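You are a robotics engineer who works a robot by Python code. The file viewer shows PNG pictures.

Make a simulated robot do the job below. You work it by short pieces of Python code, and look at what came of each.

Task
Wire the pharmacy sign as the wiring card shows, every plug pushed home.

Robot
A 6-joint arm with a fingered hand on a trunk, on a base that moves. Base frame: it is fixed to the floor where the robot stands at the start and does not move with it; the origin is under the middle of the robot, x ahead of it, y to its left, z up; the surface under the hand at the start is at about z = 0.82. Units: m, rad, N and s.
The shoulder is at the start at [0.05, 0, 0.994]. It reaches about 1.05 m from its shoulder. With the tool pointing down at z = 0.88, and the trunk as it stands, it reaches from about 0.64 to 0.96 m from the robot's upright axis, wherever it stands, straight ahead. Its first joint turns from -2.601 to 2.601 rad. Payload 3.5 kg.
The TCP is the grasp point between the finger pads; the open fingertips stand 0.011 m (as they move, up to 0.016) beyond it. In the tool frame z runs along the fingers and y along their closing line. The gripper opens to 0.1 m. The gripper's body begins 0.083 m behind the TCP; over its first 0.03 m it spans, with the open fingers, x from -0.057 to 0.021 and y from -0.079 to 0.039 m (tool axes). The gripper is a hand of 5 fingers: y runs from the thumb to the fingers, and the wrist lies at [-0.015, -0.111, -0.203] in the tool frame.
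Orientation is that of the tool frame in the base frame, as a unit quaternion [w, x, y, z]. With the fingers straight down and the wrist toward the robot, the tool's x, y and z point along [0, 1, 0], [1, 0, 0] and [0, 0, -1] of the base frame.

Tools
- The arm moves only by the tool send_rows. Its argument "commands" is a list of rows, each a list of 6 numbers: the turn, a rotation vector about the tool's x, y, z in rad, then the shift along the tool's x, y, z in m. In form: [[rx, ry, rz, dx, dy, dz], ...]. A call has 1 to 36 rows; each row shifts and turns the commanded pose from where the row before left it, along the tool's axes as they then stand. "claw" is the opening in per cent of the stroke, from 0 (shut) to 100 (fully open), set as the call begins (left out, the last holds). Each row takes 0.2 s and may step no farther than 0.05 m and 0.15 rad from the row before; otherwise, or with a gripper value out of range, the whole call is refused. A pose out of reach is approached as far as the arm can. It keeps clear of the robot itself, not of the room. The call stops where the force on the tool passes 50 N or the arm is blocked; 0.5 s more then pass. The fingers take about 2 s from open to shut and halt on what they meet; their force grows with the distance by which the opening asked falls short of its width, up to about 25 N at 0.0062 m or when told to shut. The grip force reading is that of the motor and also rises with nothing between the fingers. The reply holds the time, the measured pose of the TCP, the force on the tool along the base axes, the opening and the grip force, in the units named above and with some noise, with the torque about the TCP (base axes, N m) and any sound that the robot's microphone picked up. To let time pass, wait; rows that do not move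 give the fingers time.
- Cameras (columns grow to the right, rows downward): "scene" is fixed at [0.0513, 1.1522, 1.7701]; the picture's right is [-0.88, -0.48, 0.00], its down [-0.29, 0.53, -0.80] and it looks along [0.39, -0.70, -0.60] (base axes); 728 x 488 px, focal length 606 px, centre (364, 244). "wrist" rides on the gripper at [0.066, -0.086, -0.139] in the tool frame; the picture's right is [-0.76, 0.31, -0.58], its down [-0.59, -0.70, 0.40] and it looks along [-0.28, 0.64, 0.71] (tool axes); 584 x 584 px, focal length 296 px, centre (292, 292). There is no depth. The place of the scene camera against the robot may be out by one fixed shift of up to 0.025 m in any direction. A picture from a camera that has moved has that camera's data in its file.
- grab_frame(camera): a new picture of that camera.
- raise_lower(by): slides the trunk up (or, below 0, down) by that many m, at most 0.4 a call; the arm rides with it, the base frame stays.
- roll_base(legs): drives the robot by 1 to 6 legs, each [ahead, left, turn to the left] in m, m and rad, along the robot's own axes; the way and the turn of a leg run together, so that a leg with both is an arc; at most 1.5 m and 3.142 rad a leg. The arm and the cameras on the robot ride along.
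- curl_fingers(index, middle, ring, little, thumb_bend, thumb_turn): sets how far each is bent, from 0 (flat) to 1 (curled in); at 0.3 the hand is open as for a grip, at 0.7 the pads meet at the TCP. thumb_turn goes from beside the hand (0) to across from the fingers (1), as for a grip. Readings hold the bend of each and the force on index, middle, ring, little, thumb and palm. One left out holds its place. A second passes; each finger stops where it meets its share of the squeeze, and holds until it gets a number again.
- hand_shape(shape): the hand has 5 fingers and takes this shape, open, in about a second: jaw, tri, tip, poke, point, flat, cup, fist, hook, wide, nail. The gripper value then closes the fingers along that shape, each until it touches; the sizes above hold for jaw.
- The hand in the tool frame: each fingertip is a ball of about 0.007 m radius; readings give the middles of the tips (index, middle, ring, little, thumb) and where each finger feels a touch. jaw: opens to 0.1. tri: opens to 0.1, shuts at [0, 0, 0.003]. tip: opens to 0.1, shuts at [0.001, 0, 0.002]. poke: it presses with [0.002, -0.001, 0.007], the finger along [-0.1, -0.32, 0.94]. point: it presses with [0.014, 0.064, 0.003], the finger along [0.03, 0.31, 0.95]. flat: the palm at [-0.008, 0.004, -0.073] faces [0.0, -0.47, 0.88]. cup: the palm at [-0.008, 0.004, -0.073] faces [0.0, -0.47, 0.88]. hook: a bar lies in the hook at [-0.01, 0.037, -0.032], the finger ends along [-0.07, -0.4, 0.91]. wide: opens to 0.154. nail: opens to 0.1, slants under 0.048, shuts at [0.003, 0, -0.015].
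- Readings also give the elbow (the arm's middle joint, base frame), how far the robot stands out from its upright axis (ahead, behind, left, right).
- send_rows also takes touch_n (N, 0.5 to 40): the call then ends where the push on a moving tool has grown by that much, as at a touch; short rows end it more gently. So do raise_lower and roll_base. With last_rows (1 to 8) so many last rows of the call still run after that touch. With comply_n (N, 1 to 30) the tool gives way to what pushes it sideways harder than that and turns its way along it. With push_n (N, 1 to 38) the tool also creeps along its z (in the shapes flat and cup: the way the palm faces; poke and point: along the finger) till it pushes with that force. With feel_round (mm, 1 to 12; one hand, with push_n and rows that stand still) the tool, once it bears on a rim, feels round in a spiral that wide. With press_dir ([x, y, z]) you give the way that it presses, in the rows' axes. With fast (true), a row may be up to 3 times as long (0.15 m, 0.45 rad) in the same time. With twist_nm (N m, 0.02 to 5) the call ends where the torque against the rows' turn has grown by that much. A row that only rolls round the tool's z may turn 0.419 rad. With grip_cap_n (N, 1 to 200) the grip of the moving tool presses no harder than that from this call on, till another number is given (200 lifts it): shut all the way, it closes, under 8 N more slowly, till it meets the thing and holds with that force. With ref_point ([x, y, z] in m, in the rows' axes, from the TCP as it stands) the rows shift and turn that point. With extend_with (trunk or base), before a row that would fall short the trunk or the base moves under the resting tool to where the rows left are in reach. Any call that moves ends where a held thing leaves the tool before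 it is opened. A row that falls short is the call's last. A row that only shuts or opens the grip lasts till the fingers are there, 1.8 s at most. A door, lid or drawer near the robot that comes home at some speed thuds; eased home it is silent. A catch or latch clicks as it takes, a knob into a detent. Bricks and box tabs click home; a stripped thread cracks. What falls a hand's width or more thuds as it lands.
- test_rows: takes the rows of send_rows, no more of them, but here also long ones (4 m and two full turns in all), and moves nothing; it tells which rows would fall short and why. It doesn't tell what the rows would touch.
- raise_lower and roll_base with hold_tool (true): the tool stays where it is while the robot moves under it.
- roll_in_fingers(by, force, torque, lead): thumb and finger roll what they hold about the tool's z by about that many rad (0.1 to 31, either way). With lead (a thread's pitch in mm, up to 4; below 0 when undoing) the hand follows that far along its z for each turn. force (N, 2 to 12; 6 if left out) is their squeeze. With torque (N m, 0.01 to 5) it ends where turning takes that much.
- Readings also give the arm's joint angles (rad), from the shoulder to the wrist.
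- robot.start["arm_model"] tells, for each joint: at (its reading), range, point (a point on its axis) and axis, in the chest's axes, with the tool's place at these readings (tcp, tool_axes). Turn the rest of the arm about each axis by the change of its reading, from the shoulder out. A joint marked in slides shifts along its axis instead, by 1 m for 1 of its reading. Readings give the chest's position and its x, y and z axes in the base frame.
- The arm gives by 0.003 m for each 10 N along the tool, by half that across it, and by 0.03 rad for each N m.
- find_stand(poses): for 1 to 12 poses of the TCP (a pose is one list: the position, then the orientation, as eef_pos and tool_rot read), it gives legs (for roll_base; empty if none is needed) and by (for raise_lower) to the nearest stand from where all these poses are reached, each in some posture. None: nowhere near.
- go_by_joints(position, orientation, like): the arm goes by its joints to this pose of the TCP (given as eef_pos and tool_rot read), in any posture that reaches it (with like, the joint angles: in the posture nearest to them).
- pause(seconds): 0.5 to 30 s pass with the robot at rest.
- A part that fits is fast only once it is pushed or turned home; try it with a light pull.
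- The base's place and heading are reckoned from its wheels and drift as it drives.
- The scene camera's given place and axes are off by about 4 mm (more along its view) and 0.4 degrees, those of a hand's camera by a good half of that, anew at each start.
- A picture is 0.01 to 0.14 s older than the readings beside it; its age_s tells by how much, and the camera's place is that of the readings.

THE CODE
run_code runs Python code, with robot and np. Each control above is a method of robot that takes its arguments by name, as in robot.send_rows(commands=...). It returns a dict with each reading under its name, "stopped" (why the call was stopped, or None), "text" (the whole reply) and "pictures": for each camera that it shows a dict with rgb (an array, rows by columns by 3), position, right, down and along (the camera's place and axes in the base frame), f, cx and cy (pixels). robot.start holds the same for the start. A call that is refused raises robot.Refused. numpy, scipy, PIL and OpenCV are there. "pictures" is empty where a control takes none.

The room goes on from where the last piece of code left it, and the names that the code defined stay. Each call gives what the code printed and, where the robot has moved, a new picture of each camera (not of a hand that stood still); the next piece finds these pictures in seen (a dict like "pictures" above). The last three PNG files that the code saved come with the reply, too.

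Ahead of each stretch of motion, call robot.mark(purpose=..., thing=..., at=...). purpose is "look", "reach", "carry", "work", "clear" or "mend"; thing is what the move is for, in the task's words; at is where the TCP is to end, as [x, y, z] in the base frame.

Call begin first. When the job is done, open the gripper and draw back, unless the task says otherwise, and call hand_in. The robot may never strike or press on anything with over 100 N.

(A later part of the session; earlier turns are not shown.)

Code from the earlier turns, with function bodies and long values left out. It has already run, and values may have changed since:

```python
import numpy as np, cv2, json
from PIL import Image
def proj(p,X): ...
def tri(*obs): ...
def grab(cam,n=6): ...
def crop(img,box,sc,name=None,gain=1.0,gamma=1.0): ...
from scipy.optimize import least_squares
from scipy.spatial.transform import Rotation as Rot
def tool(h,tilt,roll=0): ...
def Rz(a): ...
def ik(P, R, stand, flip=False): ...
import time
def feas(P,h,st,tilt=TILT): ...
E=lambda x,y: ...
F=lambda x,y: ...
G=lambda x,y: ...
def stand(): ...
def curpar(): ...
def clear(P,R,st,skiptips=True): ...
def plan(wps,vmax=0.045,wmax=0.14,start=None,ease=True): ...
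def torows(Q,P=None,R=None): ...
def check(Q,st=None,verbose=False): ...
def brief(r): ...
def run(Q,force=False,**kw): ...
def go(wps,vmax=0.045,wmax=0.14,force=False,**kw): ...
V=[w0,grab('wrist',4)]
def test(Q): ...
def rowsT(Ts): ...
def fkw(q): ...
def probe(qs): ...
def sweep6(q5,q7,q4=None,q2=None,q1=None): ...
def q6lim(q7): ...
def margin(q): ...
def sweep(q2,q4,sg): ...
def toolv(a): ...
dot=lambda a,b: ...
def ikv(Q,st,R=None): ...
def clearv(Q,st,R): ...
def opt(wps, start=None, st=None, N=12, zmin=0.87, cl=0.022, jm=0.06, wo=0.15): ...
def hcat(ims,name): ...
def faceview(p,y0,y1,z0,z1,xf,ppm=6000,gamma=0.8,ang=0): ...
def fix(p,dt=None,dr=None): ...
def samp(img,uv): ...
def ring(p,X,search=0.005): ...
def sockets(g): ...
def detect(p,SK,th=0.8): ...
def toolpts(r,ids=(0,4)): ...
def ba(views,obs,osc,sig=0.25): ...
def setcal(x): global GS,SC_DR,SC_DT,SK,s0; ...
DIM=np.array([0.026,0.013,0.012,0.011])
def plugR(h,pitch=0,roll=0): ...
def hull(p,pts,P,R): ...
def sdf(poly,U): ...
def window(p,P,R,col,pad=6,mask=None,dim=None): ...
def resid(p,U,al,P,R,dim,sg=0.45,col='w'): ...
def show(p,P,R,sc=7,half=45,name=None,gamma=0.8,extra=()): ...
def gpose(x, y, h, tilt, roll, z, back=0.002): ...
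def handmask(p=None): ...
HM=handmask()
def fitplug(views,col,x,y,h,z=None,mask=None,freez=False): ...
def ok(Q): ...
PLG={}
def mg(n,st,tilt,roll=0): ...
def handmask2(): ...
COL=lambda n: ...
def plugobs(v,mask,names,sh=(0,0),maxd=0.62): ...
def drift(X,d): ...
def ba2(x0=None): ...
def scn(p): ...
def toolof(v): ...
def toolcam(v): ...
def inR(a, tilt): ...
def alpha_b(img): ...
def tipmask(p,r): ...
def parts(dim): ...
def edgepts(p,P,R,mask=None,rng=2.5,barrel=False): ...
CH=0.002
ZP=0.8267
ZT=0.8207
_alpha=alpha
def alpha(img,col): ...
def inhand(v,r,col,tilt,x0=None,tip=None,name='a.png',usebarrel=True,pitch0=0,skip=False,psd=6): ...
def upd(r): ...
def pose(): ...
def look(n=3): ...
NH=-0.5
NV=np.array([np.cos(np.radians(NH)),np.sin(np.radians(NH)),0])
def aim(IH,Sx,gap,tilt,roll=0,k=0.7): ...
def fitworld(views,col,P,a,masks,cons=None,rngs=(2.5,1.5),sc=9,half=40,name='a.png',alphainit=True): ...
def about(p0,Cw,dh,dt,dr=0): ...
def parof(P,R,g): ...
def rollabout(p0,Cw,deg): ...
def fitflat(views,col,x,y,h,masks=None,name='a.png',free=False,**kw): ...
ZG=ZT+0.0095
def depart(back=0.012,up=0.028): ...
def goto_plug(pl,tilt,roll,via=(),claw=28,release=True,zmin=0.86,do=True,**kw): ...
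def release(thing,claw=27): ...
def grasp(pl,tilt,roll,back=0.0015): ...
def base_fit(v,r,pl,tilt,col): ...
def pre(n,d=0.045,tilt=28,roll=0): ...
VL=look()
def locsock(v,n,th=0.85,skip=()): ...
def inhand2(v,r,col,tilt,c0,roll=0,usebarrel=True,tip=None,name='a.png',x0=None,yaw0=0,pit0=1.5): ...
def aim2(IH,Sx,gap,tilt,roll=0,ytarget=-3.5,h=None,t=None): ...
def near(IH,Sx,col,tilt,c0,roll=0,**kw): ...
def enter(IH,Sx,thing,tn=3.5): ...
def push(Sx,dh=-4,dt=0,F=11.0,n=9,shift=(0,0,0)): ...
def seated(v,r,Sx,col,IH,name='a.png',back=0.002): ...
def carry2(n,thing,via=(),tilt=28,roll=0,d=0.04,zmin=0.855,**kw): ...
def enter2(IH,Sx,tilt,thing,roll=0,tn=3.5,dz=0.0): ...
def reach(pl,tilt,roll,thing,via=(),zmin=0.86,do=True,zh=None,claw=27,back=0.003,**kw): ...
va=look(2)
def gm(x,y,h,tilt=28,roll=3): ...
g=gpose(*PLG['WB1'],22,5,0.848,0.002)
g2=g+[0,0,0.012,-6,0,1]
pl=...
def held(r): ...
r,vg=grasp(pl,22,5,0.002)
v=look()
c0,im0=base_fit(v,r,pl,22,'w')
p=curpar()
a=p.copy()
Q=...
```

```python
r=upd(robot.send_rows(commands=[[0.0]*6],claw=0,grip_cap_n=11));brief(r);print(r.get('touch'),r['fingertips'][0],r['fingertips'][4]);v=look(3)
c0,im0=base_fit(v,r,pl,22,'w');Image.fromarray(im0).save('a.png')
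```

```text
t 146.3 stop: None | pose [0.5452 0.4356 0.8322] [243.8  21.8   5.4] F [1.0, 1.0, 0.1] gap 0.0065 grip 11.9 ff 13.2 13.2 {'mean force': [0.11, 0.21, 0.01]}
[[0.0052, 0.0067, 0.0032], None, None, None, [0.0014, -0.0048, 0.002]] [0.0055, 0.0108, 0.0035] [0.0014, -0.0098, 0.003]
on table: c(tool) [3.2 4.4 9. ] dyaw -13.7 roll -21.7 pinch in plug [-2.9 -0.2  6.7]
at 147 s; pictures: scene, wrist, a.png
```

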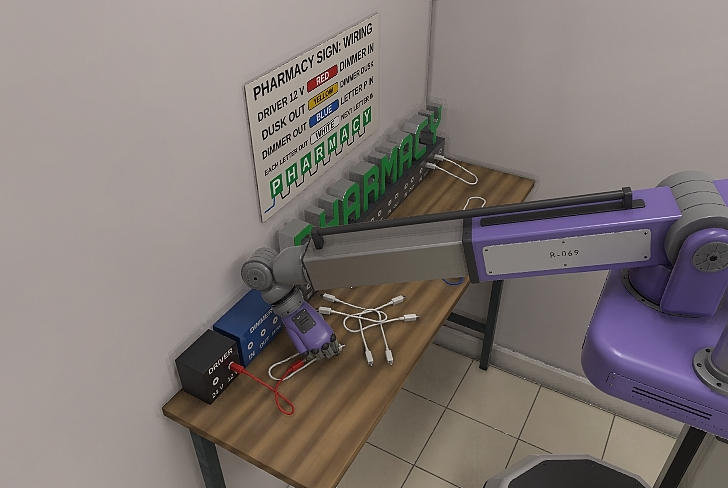

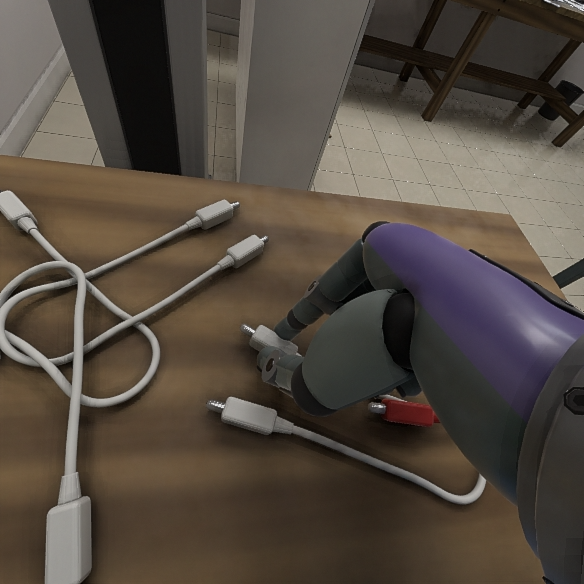

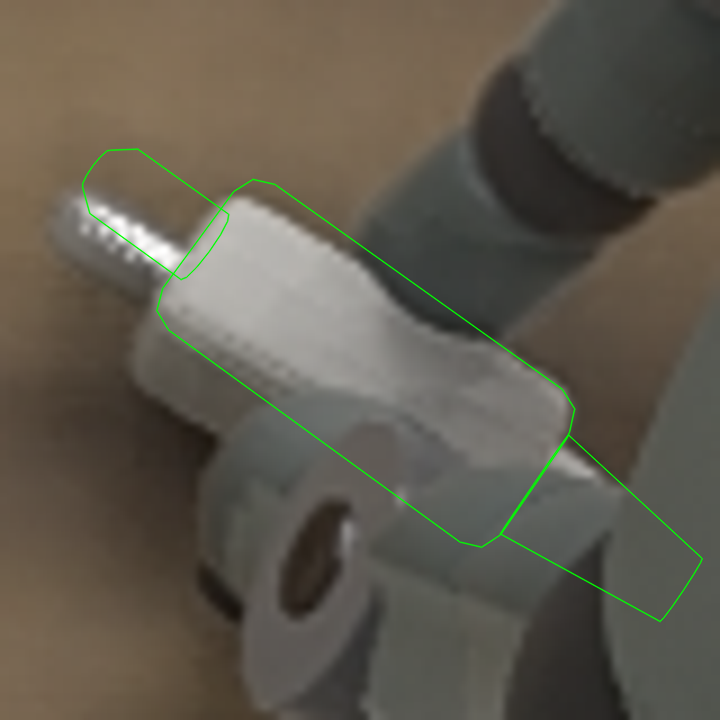

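```python
r=upd(robot.pause(seconds=0.5));brief(r);print(r.get('touch'),r['fingertips'][0],r['fingertips'][4]);v=look(3)
a_=v['rgb'];print([np.round(a_[y,x]).tolist() for x,y in [(258,345),(256,342),(250,350),(245,340),(240,320),(262,333),(255,355),(235,360)]])
hcat([crop(v['rgb'],(230,305,315,390),8,gamma=0.8),Image.fromarray((alpha(v['rgb'],'w')*255).astype(np.uint8)).convert('RGB').crop((230,305,315,390)).resize((680,680))],'a.png');
```

```text
t 147.3 stop: None | pose [0.5452 0.4356 0.8322] [243.8  21.8   5.4] F [-1.1, -0.3, -0.3] gap 0.0152 grip 11.0 ff 10.3 10.2 {'mean force': [-0.27, 0.08, -0.09]}
[[0.002, 0.0083, 0.003], None, None, None, [0.003, -0.0033, 0.0023]] [0.0017, 0.0118, 0.0028] [0.0043, -0.0102, 0.0034]
[[60.0, 55.0, 48.0], [72.0, 67.0, 60.0], [41.0, 33.0, 26.0], [59.0, 47.0, 35.0], [101.0, 83.0, 60.0], [161.0, 159.0, 155.0], [36.0, 30.0, 23.0], [76.0, 61.0, 48.0]]
at 148 s; pictures: scene, wrist, a.png
```

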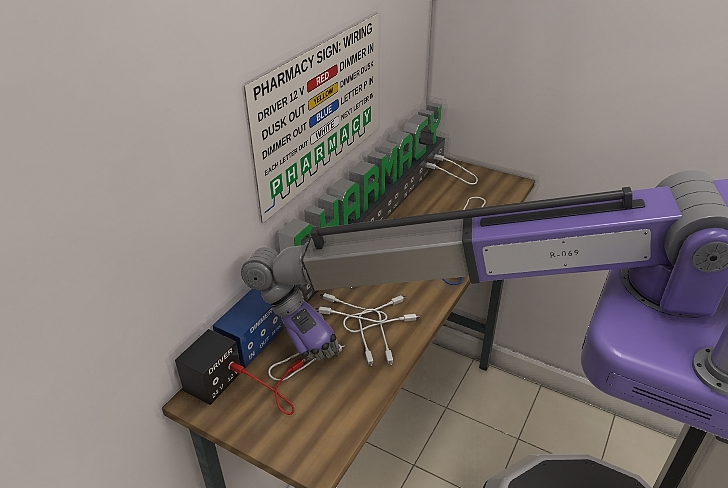

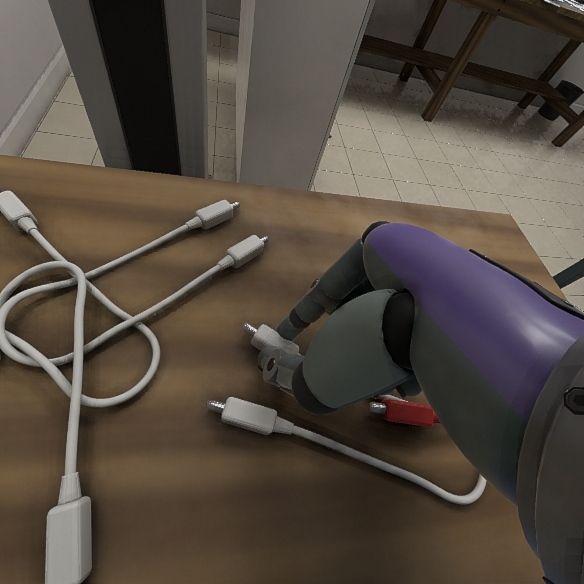

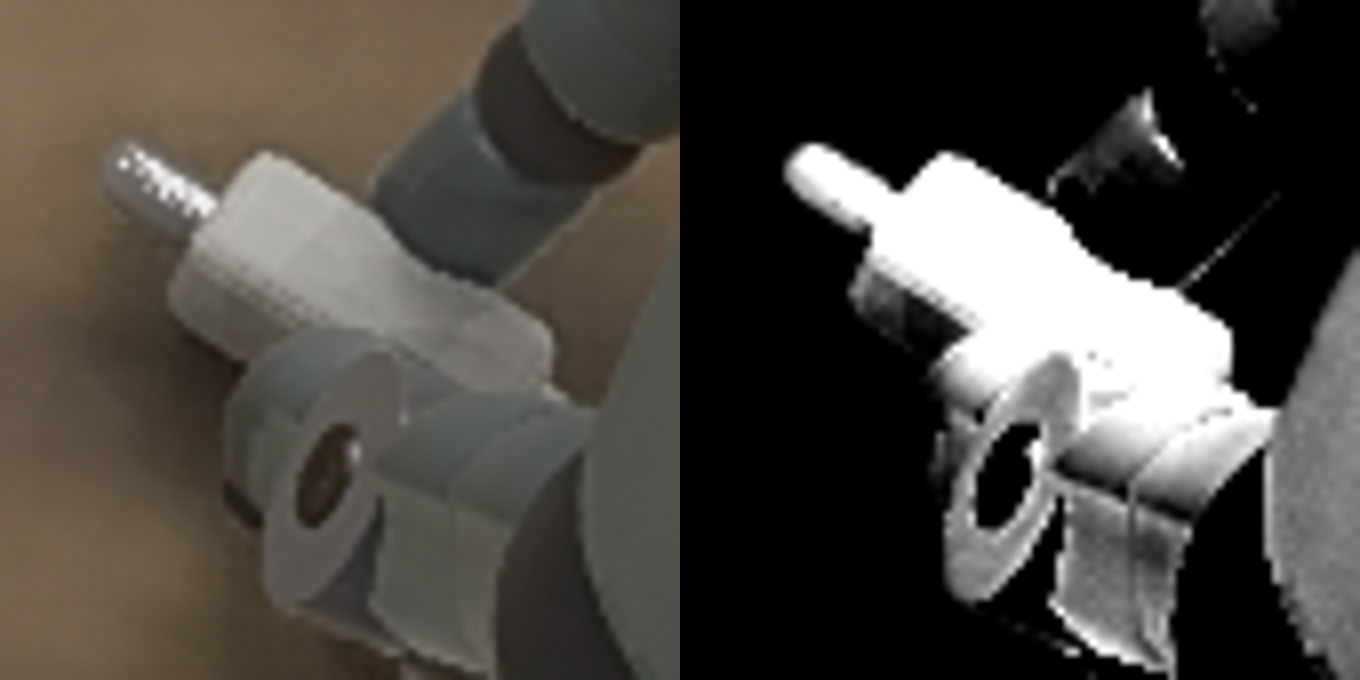

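```python
def woodratio(a):
    ra=a[...,2]/(a[...,0]+1);m=((ra<0.78)&(ra>0.45)&(a[...,0]>a[...,1]*1.08)&(a[...,0]<a[...,1]*1.45)).astype(np.float32)
    m=cv2.erode(m,np.ones((3,3),np.uint8))
    return ra,(cv2.GaussianBlur((ra*m).astype(np.float32),(0,0),8)+0.64e-3)/(cv2.GaussianBlur(m,(0,0),8)+1e-3)
_ac={}
def alpha(img,col):
    if col!='w': return _alpha(img,col)
    if _ac.get('img') is img: return _ac['a']
    a=np.asarray(img,float);ra,r0=woodratio(a);al=np.clip((ra-r0-0.06)/0.13,0,1)*np.clip((a[...,2]-28)/14,0,1)
    _ac['img']=img;_ac['a']=al;return al
def alpha_b(img): return alpha(img,'w')
c0,im0=base_fit(v,r,pl,22,'w');Image.fromarray(im0).save('a.png')
p=curpar();a=p.copy();a[2]+=0.016
Q=np.vstack([a,opt([(0.55,0.44,0.90,150,16,5),(0.565,0.44,1.02,100,20,2),(0.58,0.42,1.14,65,22,0)],start=a,zmin=a[2],jm=0.03,N=16)])
robot.mark(purpose="carry",thing="white lead for A OUT to C IN, first plug",at=[float(k) for k in pre('Cin',0,22,10)[:3]])
if check(Q) and ok(Q):
    r=run(Q,grip_cap_n=13);print(r.get('touch'));VL=look();sv=scn(grab('scene',4))
```

```text
on table: c(tool) [3.2 3.  9.1] dyaw -10.3 roll 5.5 pinch in plug [-2.9 -0.   5.7]
rows 25 margin 0.033 joint 2 row 6 clear (0.0301, 'back', 13) row 0 max joint step 0.20
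rows 25 margin 0.033 joint 2 row 6 clear (0.0301, 'back', 13) row 0 max joint step 0.20
t 153.0 stop: None | pose [0.5797 0.4207 1.1393] [64.8 22.   0.2] F [-1.0, 0.6, -0.3] gap 0.006 grip 13.4 ff 13.9 13.9 {}
[[0.0071, 0.0067, 0.0024], None, None, None, [0.0051, -0.0047, 0.0024]]
at 155 s; pictures: scene, wrist, a.png
```

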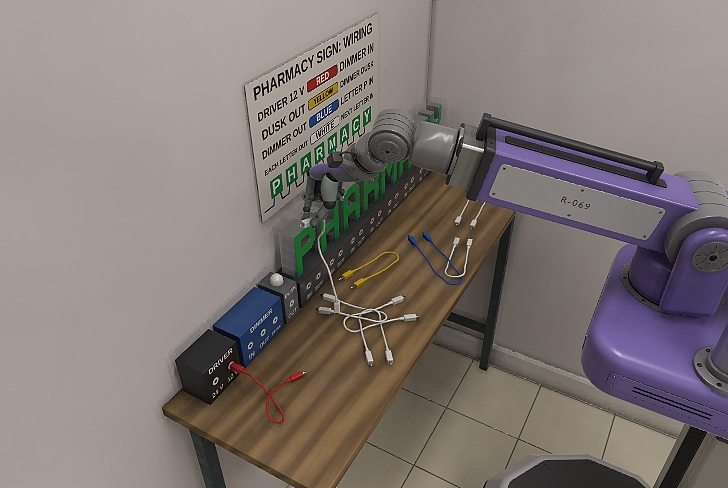

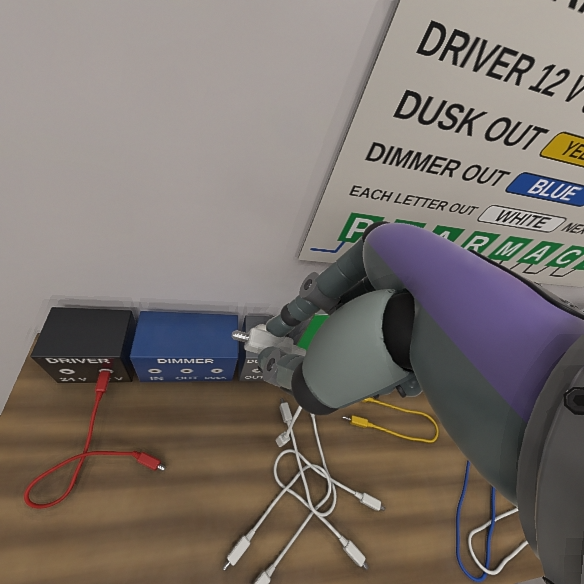

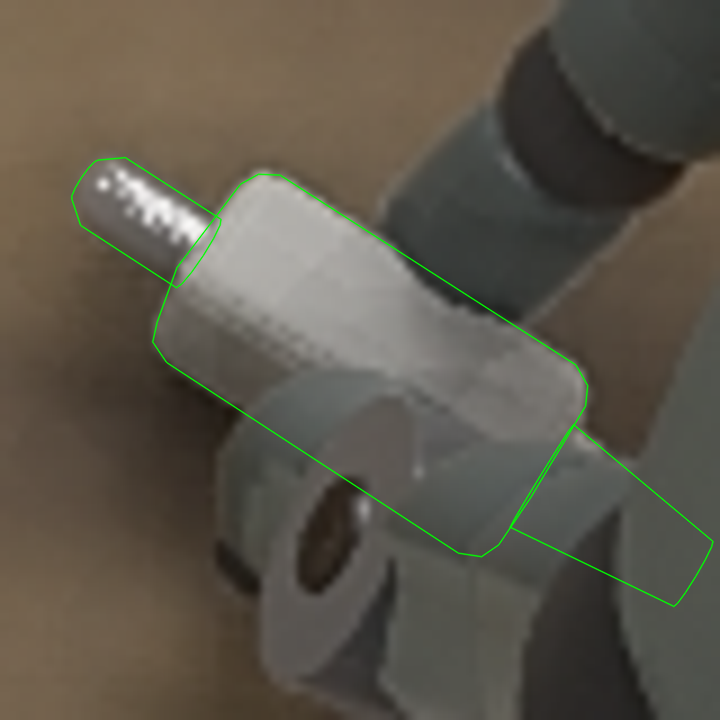

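```python
fs=[]
for i in range(8):
    fs.append(robot.grab_frame(camera='wrist')['pictures']['wrist']);time.sleep(0.12)
ims=[np.array(crop(q['rgb'],(225,305,315,390),4,gamma=0.8)) for q in [VL]+fs[1:]]
for im in ims:
    for k in range(0,360,80): cv2.line(im,(k,0),(k,340),(0,255,255),1);cv2.line(im,(0,k),(360,k),(0,255,255),1)
Image.fromarray(np.vstack([np.hstack(ims[:4]),np.hstack(ims[4:])])).save('a.png')
print(r['fingertips'],r['bend'])
```

```text
[[0.0097, 0.0099, 0.0028], [-0.0074, -0.0154, -0.0488], [-0.0229, -0.0192, -0.0551], [-0.0324, -0.0173, -0.0619], [0.0043, -0.0102, 0.0034]] [0.67, 1.0, 1.0, 1.0, 0.69, 1.0]
at 155 s; pictures: a.png
```

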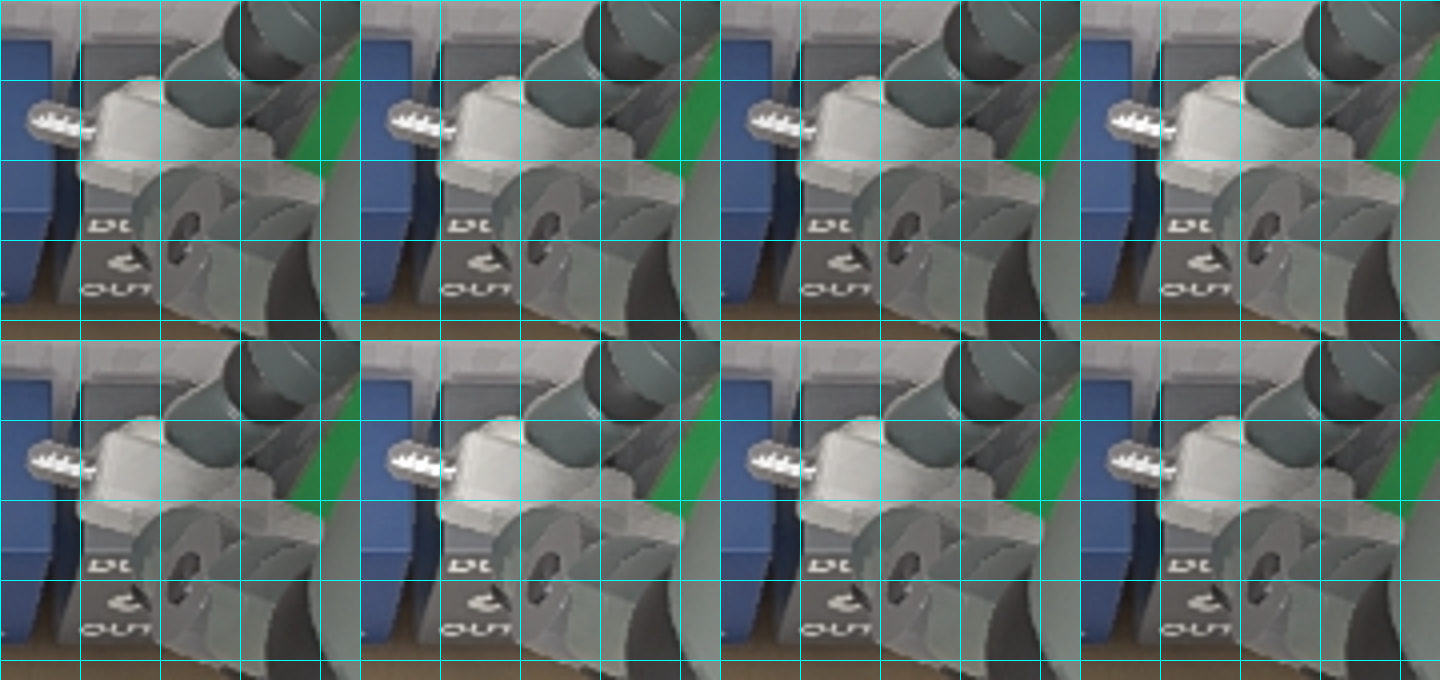

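```python
X,e=tri((sv,337,306),(fix(VL),281,440));print(X,e,X-pose()[0]);zt=ZT+pose()[0][2]-X[2]+0.023;print(zt)
VR2=VL
g=pre('Cin',0.045,22,8)
Q=plan([(0.615,0.2,zt+0.05,22,22,0),(0.635,0.0,zt+0.04,0,22,2),(0.637,-0.075,zt+0.005,0,22,4),(0.63,-0.14,zt-0.075,0,22,6),(0.61,-0.225,0.91,0,22,8),g],vmax=0.04)
if e[0]<0.004 and check(Q) and ok(Q):
    r=run(Q);v=look(4);print(r.get('touch'),r['fingertips'][0],r['fingertips'][4])
    if held(r): Sx=locsock(v,'Cin');IH=inhand2(v,r,'w',22,c0)
```

```text
[0.5726 0.367  0.8846] [0.0003, 0.0003] [-0.006  -0.0541 -0.2546]
1.098310821322223
rows 22 margin 0.081 joint 3 row 0 clear (0.0493, 'letters', 0) row 15 max joint step 0.11
rows 22 margin 0.081 joint 3 row 0 clear (0.0493, 'letters', 0) row 15 max joint step 0.11
t 160.5 stop: None | pose [ 0.599  -0.26    0.8684] [-0.3 21.8  8.1] F [0.3, -0.2, 0.1] gap 0.006 grip 13.1 ff 13.8 13.8 {}
[[0.0085, 0.0069, 0.0026], None, None, None, [0.0049, -0.0049, 0.0024]] [0.0082, 0.0093, 0.0031] [0.0043, -0.0102, 0.0034]
socket Cin offset mm [-0.3  0.5  0.9] {'A2in': 0.93, 'A2out': 0.93, 'Cin': 0.94} rms 0.56
in hand c [6.5 1.3 9.2] ypr [ 6.1  0.5 -3.3] contacts [[-1.2, -5.9, 6.6], [-3.3, 6.3, 6.1]] tip [28.1 -1.2 17.7]
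at 161 s; pictures: scene, wrist, a.png
```

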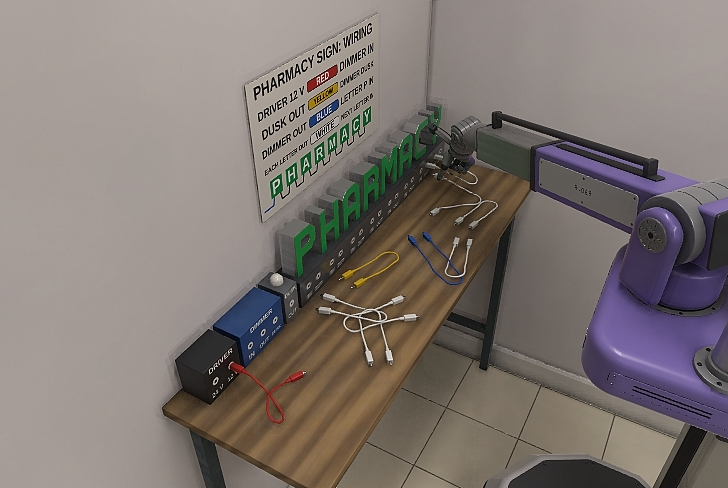

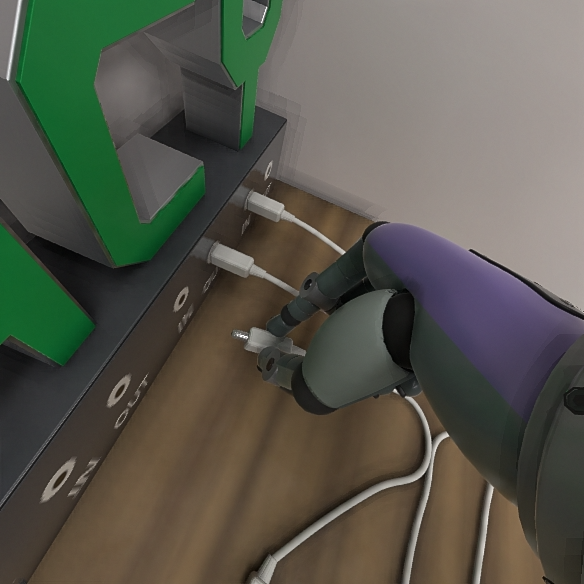

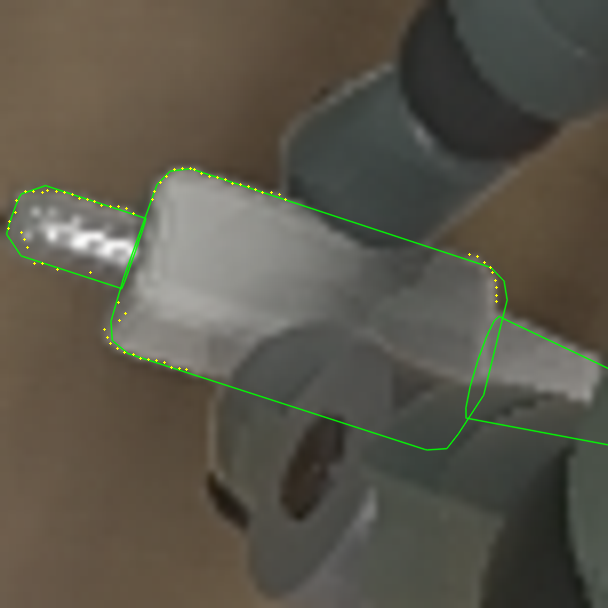

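```python
def aim2(IH,Sx,gap,tilt,roll=0,ytarget=-3.0):
    # tool attitude that points the plug along the socket's axis (a little to the right: the thumb gives under load)
    y_=np.clip(IH['x'][3]-ytarget,-5,9);Rp=tool(0,tilt).T@plugR(y_,0.7*IH['x'][4],0)
    R=plugR(NH,0,roll)@Rp.T;return parof(Sx-NV*gap-R@IH['tip'],R,[0,tilt,roll])
g=aim2(IH,Sx,-0.0094,22,10);print(g,clear(g[:3],tool(*g[3:]),stand()))
e,v,r=enter2(IH,Sx,22,"white plug into C IN",roll=10,dz=-0.0005);print(r.get('touch'))
xs,ims=seated(v,r,Sx,'w',IH,name=None,back=0.0005);hcat([ims[0],crop(v['rgb'],(200,290,310,400),6.5,gamma=0.7)],'a.png');
```

```text
[ 0.6465 -0.2618  0.8717 -9.6347 20.0614  9.8188] (0.0128, 'letters', 12)
rows 7 margin 0.434 joint 3 row 6 clear (0.0128, 'letters', 12) row 6 max joint step 0.10
t 162.9 stop: stopped in row 7: the force on the tool changed by as much as was asked; the commanded pose now lies on the row's line, as far along as the tool got | pose [ 0.6365 -0.262   0.8707] [-9.7 20.2  9.8] F [-0.9, -0.6, 0.2] gap 0.0058 grip 12.9 ff 14.2 14.2 {}
tip-socket mm [ 0.5 -1.9  0.1] None
[[0.0072, 0.007, 0.0029], None, None, None, [0.005, -0.0051, 0.0024]]
tip-socket mm [ 0.  -0.8  0.1] gap mm 9.3 ypr [-0.1  1.7  5.1] pinch in plug [-2.1  0.6  6.3]
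at 163 s; pictures: scene, wrist, a.png
```

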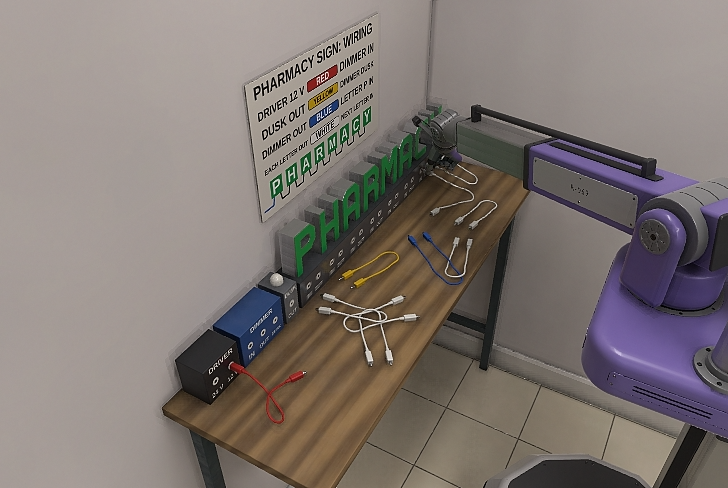

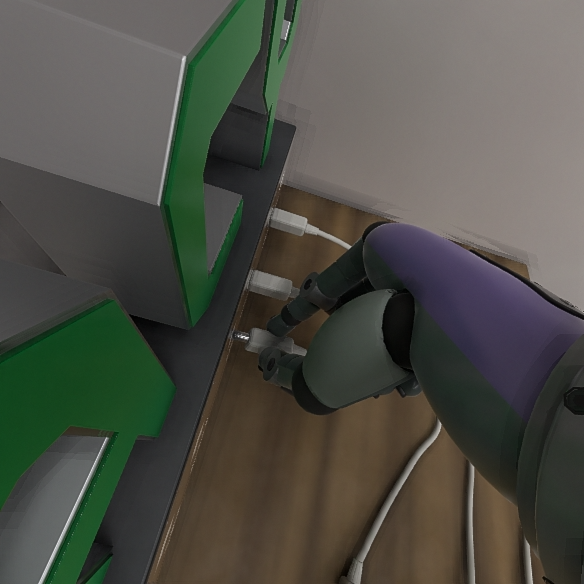

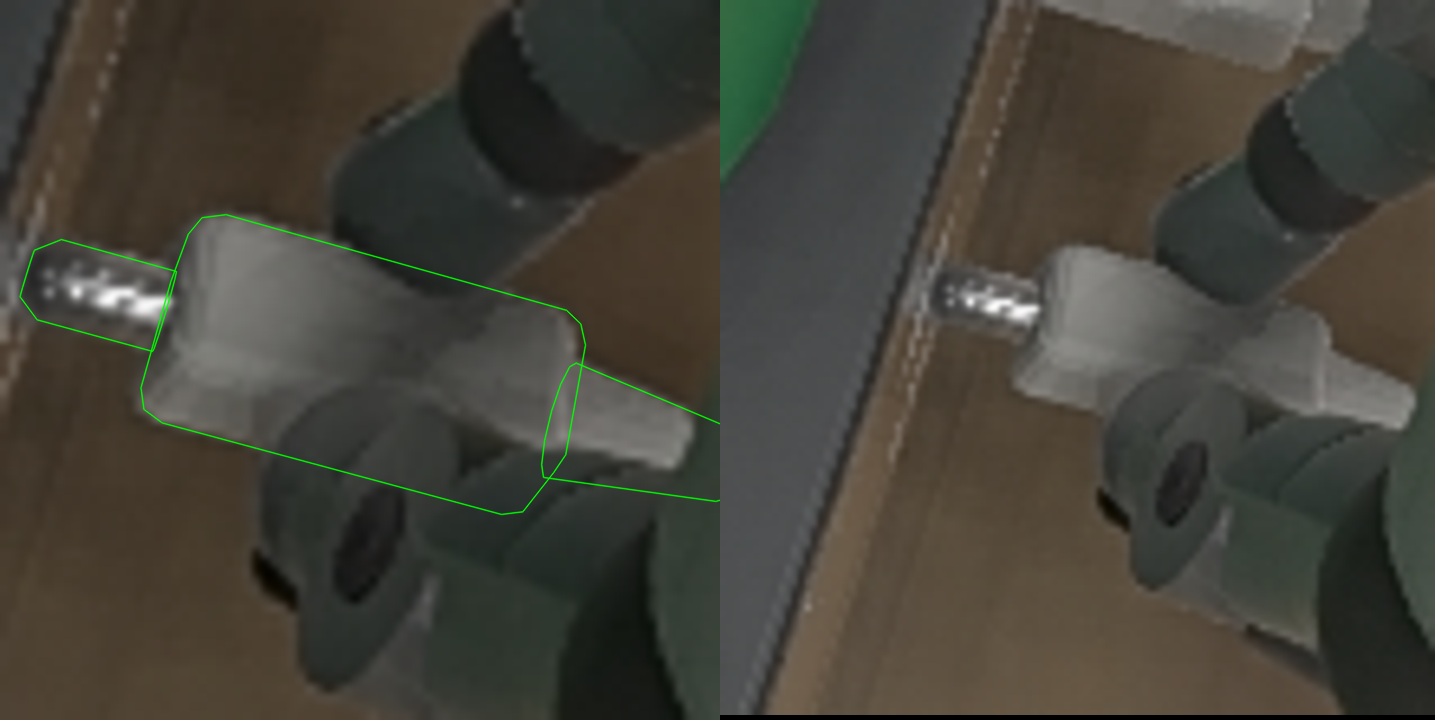

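```python
def wire(p,P,R,sc=12,half=32,gamma=0.8,c=None):
    c=proj(p,P).astype(int) if c is None else np.array(c);box=(int(c[0]-half-4),int(c[1]-half+10),int(c[0]+half),int(c[1]+half-10));a=np.array(crop(p['rgb'],box,sc,gamma=gamma))
    L,W,H=DIM[:3]/2-0.0006;pt=lambda X:tuple(np.round((proj(p,P+R@np.array(X))-box[:2])*sc*16).astype(int).tolist())
    for A_,B_ in [((L,-W,H),(L,W,H)),((L,W,H),(L,W,-H)),((L,W,H),(-L,W,H)),((L,-W,H),(-L,-W,H)),((-L,-W,H),(-L,W,H)),((L,W,-H),(-L,W,-H)),((L,W,-H),(L,-W,-H)),((L,-W,-H),(L,-W,H))]: cv2.line(a,pt(A_),pt(B_),(0,255,0),1,cv2.LINE_AA,4)
    for X in ((0.0233,0,0),(-0.0235,0,0)): cv2.circle(a,pt(X),60,(255,0,255),1,cv2.LINE_AA,4)
    return a
p=toolcam(v);ims=[np.array(crop(v['rgb'],(229,320,297,364),12,gamma=0.8))]
for pit in (0,12,24):
    I_=inhand2(v,r,'w',22,c0,name=None,pit0=pit,yaw0=6+pit*0.55,x0=np.r_[IH['x'][:3],6+pit*0.55,pit,-3]);ims.append(wire(p,I_['x'][:3],I_['R'],c=(265,342)))
Image.fromarray(np.vstack([np.hstack(ims[:2]),np.hstack(ims[2:])])).save('a.png')
```

```text
in hand c [6.2 1.5 9.1] ypr [ 8.2  0.7 -3.5] contacts [[-2.1, -5.6, 5.8], [-2.6, 6.7, 6.2]] tip [27.7 -1.9 17.5]
in hand c [6.3 1.5 9.1] ypr [14.5 11.2 -4.7] contacts [[-1.6, -5.4, 6.0], [-0.8, 6.9, 6.5]] tip [28.5 -4.2 13.2]
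in hand c [7.  1.4 8.8] ypr [20.3 19.5 -8.4] contacts [[-1.8, -5.4, 5.8], [0.1, 6.7, 6.5]] tip [29.  -6.2  9.3]
at 163 s; pictures: a.png
```

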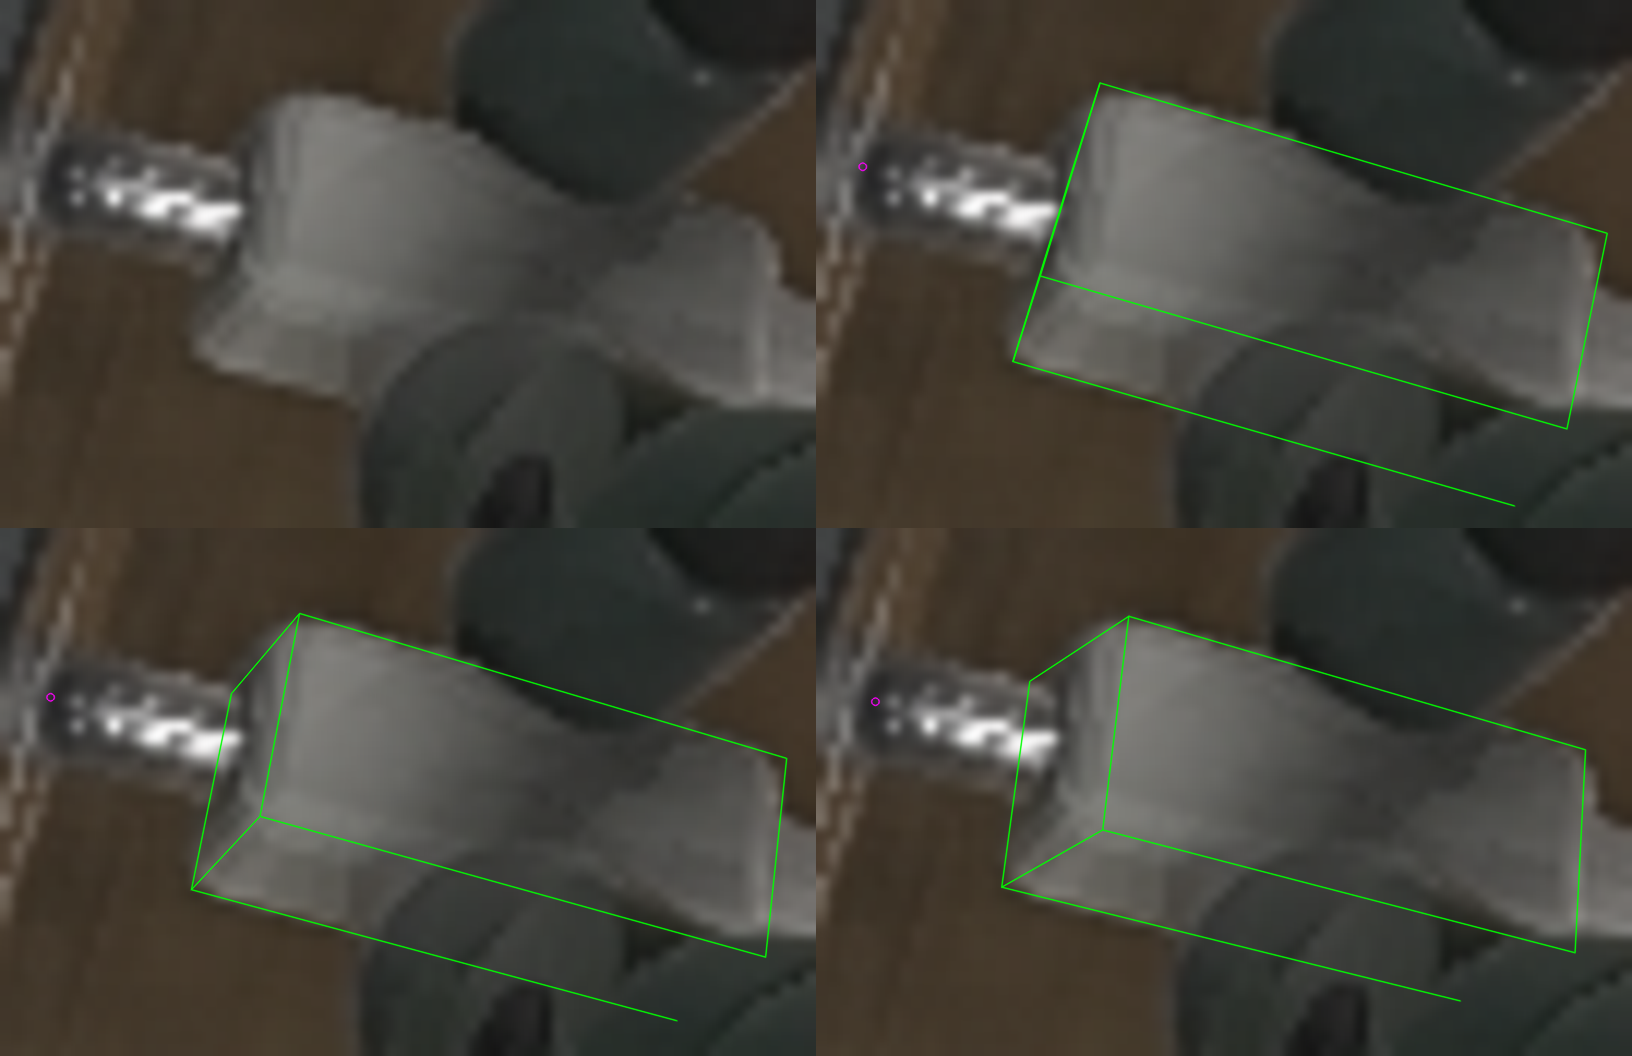

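```python
def shade_res(p,P,R,U,I,ret=False):
    # U pixel centres (n,2), I their brightness; rounded box by ray marching, shading linear in the normal
    off=np.array([[-.4,-.4],[.4,-.4],[-.4,.4],[.4,.4],[0,0]]);UU=(U[:,None]+off).reshape(-1,2)
    d=p['along']+p['right']*((UU[:,0]-p['cx'])/p['f'])[:,None]+p['down']*((UU[:,1]-p['cy'])/p['f'])[:,None];d/=np.linalg.norm(d,axis=1)[:,None]
    o=(p['position']-P)@R;d=d@R;hb=DIM[:3]/2-CH;t=np.full(len(d),np.linalg.norm(o)-0.018)
    best=np.full(len(d),9.);Xb=np.zeros_like(d)
    for i in range(22):
        X=o+d*t[:,None];q=np.maximum(np.abs(X)-hb,0);s=np.linalg.norm(q,axis=1)-CH;k=s<best;best[k]=s[k];Xb[k]=X[k];t=t+np.minimum(s*1.0,0.01)
    q=np.maximum(np.abs(Xb)-hb,0)*np.sign(Xb);n=q/(np.linalg.norm(q,axis=1)[:,None]+1e-9);xx=Xb[:,0]/0.01;yy=Xb[:,1]/0.01;zz=Xb[:,2]/0.01
    Bm=np.stack([1+0*xx,n[:,0],n[:,1],n[:,0]**2,n[:,1]**2,n[:,0]*n[:,1],xx,xx*n[:,1],xx**2,yy,zz,xx*yy],1).reshape(len(U),5,-1).mean(1)
    c=np.linalg.solve(Bm.T@Bm+1e-3*np.eye(Bm.shape[1]),Bm.T@I);return Bm@c-I
def interior(p,P,R,mask,img,xmin=0.003):
    b,s,t=parts(DIM);hb=hull(p,b,P,R);ht=hull(p,t,P,R);hf=hull(p,np.c_[np.maximum(b[:,0],xmin),b[:,1:]],P,R)
    lo=np.floor(hb.min(0)).astype(int);hi=np.ceil(hb.max(0)).astype(int);u,w=np.meshgrid(np.arange(lo[0],hi[0]),np.arange(lo[1],hi[1]));U=np.stack([u.ravel(),w.ravel()],1)
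    k=(sdf(hb,U+.5)<-1.0)&(sdf(hf,U+.5)<0)&(sdf(ht,U+.5)>1.0)&~mask[U[:,1],U[:,0]];U=U[k]
    I=np.log(np.asarray(img,float)[U[:,1],U[:,0]].mean(1)+5);return U+.5,I
rob=lambda a:np.sign(a)*np.sqrt(2*(np.sqrt(1+a*a)-1))
def scanpitch(p,P,R,mask,angs=np.arange(-18,19,3),usebarrel=True,show_=False):
    # turn the plug toward/away from the camera (the direction that its outline hardly shows), refit the rest, and score
    b,s,t=parts(DIM);vw=(p['position']-P)/np.linalg.norm(p['position']-P);ax=np.cross(R[:,0],vw);ax/=np.linalg.norm(ax);e2=np.cross(vw,ax)
    E1=edgepts(p,P,R,mask,2.0);E2=edgepts(p,P,R,mask,1.8,True) if usebarrel else np.zeros((0,2));U,I=interior(p,P,R,mask,p['rgb']);out=[]
    for a in angs:
        Ra=Rot.from_rotvec(ax*np.radians(a)).as_matrix()@R
        def ps(y):
            Rn=Rot.from_rotvec(vw*y[2]).as_matrix()@Ra@Rot.from_rotvec([y[3],0,0]).as_matrix();return P+ax*y[0]+e2*y[1],Rn
        def f(y):
            Pn,Rn=ps(y);return np.r_[rob(sdf(hull(p,b,Pn,Rn),E1)/0.4)*0.7,rob(sdf(hull(p,t,Pn,Rn),E2)/0.7)*0.5,rob(shade_res(p,Pn,Rn,U,I)/0.04)*0.6,y[3]/0.15]
        o=least_squares(f,np.zeros(4)+1e-6,x_scale=[0.001,0.001,0.05,0.05],diff_step=None,jac=lambda y:np.stack([(f(y+h)-f(y-h))/(2*h.sum()) for h in np.diag([6e-5,6e-5,0.004,0.008])],1),max_nfev=8)
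        out.append((a,o.cost,*ps(o.x)))
    c=np.array([o[1] for o in out]);i=int(c.argmin());print('scan',{int(o[0]):round(o[1]-c.min(),1) for o in out})
    return out
t0=time.time()
I12=inhand2(v,r,'w',22,c0,name=None,pit0=10,yaw0=12,x0=np.r_[IH['x'][:3],12,10,-3]);o_=scanpitch(toolcam(v),I12['x'][:3],I12['R'],tipmask(toolcam(v),r));print(time.time()-t0)
# checks on plugs that lay flat
o_=scanpitch(fix(vg),np.r_[fitflat([fix(vg)],'w',*pl,name=None)[:2],ZP],plugR(pl[2]),HM)
pr=fitflat([fix(V[6])],'r',0.4889,-0.3064,193,name=None);o_=scanpitch(fix(V[6]),np.r_[pr[:2],ZP],plugR(pr[2]),HM)
```

```text
in hand c [6.3 1.6 9.1] ypr [13.6  9.7 -4.5] contacts [[-1.6, -5.4, 6.1], [-1.0, 6.8, 6.6]] tip [28.5 -3.8 13.8]
scan {-18: np.float64(56.8), -15: np.float64(43.8), -12: np.float64(29.1), -9: np.float64(15.6), -6: np.float64(5.5), -3: np.float64(0.0), 0: np.float64(0.0), 3: np.float64(6.8), 6: np.float64(20.2), 9: np.float64(38.6), 12: np.float64(59.9), 15: np.float64(79.3), 18: np.float64(94.4)}
5.079429388046265
flat [0.5419 0.4314 0.8267] [244.2  -0.   -0. ]
scan {-18: np.float64(10.3), -15: np.float64(6.6), -12: np.float64(3.5), -9: np.float64(2.0), -6: np.float64(1.4), -3: np.float64(0.5), 0: np.float64(0.0), 3: np.float64(0.4), 6: np.float64(2.1), 9: np.float64(6.0), 12: np.float64(12.1), 15: np.float64(20.0), 18: np.float64(29.9)}
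flat [ 0.4888 -0.3078  0.8267] [192.4  -0.   -0. ]
scan {-18: np.float64(20.5), -15: np.float64(17.6), -12: np.float64(14.2), -9: np.float64(9.1), -6: np.float64(6.0), -3: np.float64(4.4), 0: np.float64(2.3), 3: np.float64(0.0), 6: np.float64(0.8), 9: np.float64(10.8), 12: np.float64(26.2), 15: np.float64(46.7), 18: np.float64(70.9)}
at 163 s; pictures: none, as the robot has not moved
```

```python
def inhand3(v,r,col,tilt,c0,x0=None,name='a.png',usebarrel=True,psd=8,angs=np.arange(-15,16,3)):
    I_=inhand2(v,r,col,tilt,c0,x0=x0,name=None,usebarrel=usebarrel,**({} if x0 is None else dict(yaw0=x0[3],pit0=x0[4])))
    p=toolcam(v);mask=tipmask(p,r);out=scanpitch(p,I_['x'][:3],I_['R'],mask,angs,usebarrel)
    eul=lambda R:Rot.from_matrix(tool(0,tilt)@R).as_euler('ZYX',degrees=True)*[1,-1,1]
    X=np.array([np.r_[o[2],eul(o[3])] for o in out]);c=np.array([o[1] for o in out])*0.35+0.5*((X[:,4]-2)/psd)**2+0.5*(X[:,3]/10)**2
    w=np.exp(-(c-c.min()));w/=w.sum();x=w@X;R=inR(x[3:],tilt);tp=x[:3]+R[:,0]*(DIM[0]/2+DIM[3])
    print('  final c',np.round(x[:3]*1000,1),'ypr',np.round(x[3:],1),'pitch sd %.1f'%np.sqrt(w@(X[:,4]-x[4])**2),'tip',np.round(tp*1000,1))
    im=wire(p,x[:3],R,sc=9,half=36)
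    if name: Image.fromarray(im).save(name)
    return dict(x=x,R=R,tip=tp,im=im)
def aim2(IH,Sx,gap,tilt,roll=0,ytarget=-3.0):
    y_=np.clip(IH['x'][3]-ytarget,-5,15);Rp=tool(0,tilt).T@plugR(y_,0.85*IH['x'][4],0)
    R=plugR(NH,0,roll)@Rp.T;return parof(Sx-NV*gap-R@IH['tip'],R,[0,tilt,roll])
IH=inhand3(v,r,'w',22,c0,x0=I12['x'],name=None)
for ro in (10,15,20): g=aim2(IH,Sx,-0.0094,22,ro);print(ro,g,clear(g[:3],tool(*g[3:]),stand()),margin(ikv(g[None],stand())[0]))
```

```text
in hand c [6.3 1.6 9.1] ypr [13.9  9.9 -4.6] contacts [[-1.7, -5.4, 6.1], [-1.0, 6.9, 6.6]] tip [28.5 -3.9 13.7]
scan {-15: np.float64(43.4), -12: np.float64(28.7), -9: np.float64(15.4), -6: np.float64(5.3), -3: np.float64(0.0), 0: np.float64(0.4), 3: np.float64(7.5), 6: np.float64(21.4), 9: np.float64(40.3), 12: np.float64(61.6), 15: np.float64(80.6)}
  final c [6.3 1.6 9.1] ypr [12.7  7.8 -4.7] pitch sd 1.7 tip [28.4 -3.5 14.6]
10 [  0.6479  -0.261    0.8723 -15.5451  13.0039   7.9482] (0.0051, 'letters', 12) (np.float64(0.30843758969554463), 3)
15 [  0.6479  -0.2617   0.8726 -15.7844  11.6747  12.7743] (0.0094, 'letters', 12) (np.float64(0.2655086367142226), 3)
20 [  0.6479  -0.2624   0.8728 -16.1464  10.2936  17.5935] (0.0124, 'letters', 12) (np.float64(0.2172813020195205), 3)
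at 163 s; pictures: none, as the robot has not moved
```

```python
def reenter(IH,Sx,tilt,roll,tn=3.5,dz=0.0):
    g=aim2(IH,Sx+[0,0,dz],0.0,tilt,roll);p=curpar();at=lambda d:g+np.r_[NV*d,0,0,0];pb=p-np.r_[NV*0.005,0,0,0]
    Q=np.array([pb,(pb+at(-0.006))/2,at(-0.006),at(-0.003),at(0.001),at(0.005),at(0.0085)])
    r=run(Q,touch_n=tn,force=True);v=look();Pt,Rt=pose();e=Pt+Rt@IH['tip']-Sx;print('tip-socket mm',np.round(e*1000,1),r.get('heard'));return e,v,r
robot.mark(purpose="mend",thing="white plug into C IN",at=[0.648,-0.262,0.872])
e,v,r=reenter(IH,Sx,22,18,dz=-0.0003);print(r.get('touch'))
crop(v['rgb'],(200,290,310,400),6.5,'a.png',gamma=0.7);
```

```text
rows 7 margin 0.241 joint 3 row 6 clear (0.0111, 'letters', 12) row 3 max joint step 0.12
t 165.0 stop: stopped in row 7: the force on the tool changed by as much as was asked; the commanded pose now lies on the row's line, as far along as the tool got | pose [ 0.64   -0.2619  0.8713] [-16.   10.8  15.5] F [0.0, 0.6, -0.7] gap 0.0062 grip 13.1 ff 13.8 14.0 {}
tip-socket mm [ 2.2  2.3 -1.1] None
[[0.0086, 0.0071, 0.0019], None, None, None, [0.0049, -0.0046, 0.0025]]
at 165 s; pictures: scene, wrist, a.png
```

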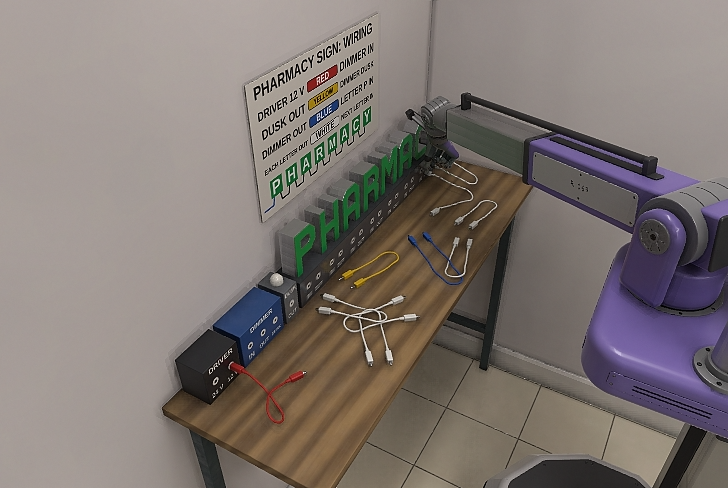

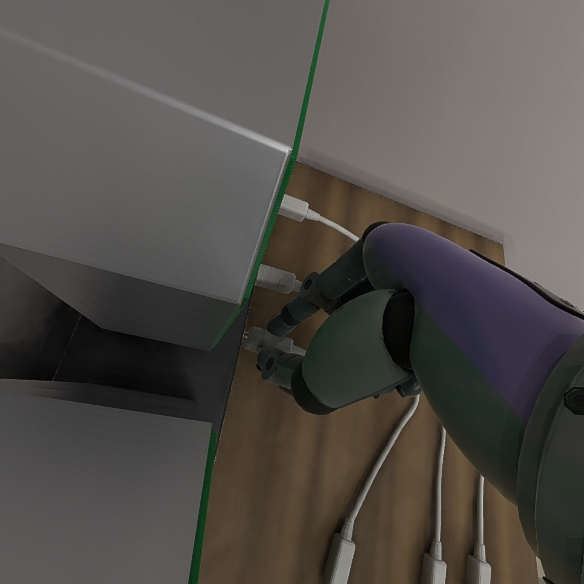

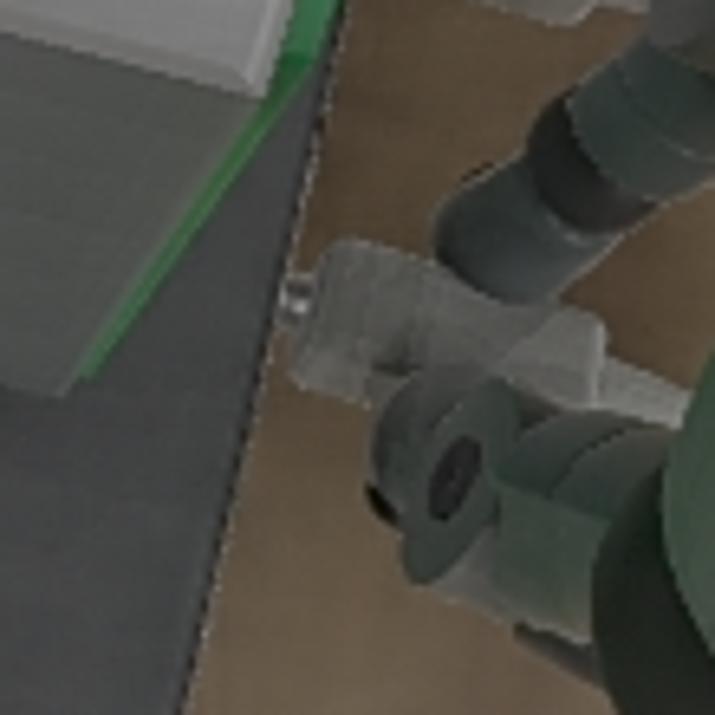

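```python
def push(Sx,dh=-3,dt=0,F=15.0,n=10,shift=(0,0,0),**kw):
    p0=curpar();Cw=Sx+NV*0.003
    ss=[0.5,0.85,1]+[1]*(n-3);Q=np.array([about(p0,Cw,dh*s,dt*s)+np.r_[np.array(shift)*s,0,0,0] for s in ss])
    pdir=[float(k) for k in pose()[1].T@NV]
    r=run(Q,force=True,push_n=F,press_dir=pdir,**kw);v=look()
    if 'out of reach' in r['text']: print('OUT OF REACH')
    return r,v
robot.mark(purpose="work",thing="white plug into C IN",at=[0.648,-0.263,0.872])
r,v=push(Sx,dh=0,shift=(0,-0.0018,0.0006),grip_cap_n=18);Pt,Rt=pose();print(np.round((Pt+Rt@IH['tip']-Sx)*1000,1),r.get('touch'))
crop(v['rgb'],(200,250,340,400),5,'a.png',gamma=0.7);
```

```text
rows 10 margin 0.266 joint 3 row 2 clear (0.0106, 'letters', 12) row 0 max joint step 0.00
t 167.2 stop: None | pose [ 0.6474 -0.263   0.8746] [-16.   10.5  15.6] F [-12.6, 1.3, 2.6] gap 0.0042 grip 18.6 ff 18.7 19.3 {'mean force': [-12.38, 2.57, 3.03]}
[10.3 -1.9  2.7] [[0.0006, 0.0059, 0.0023], None, None, None, [-0.0004, -0.0066, 0.0028]]
at 167 s; pictures: scene, wrist, a.png
```

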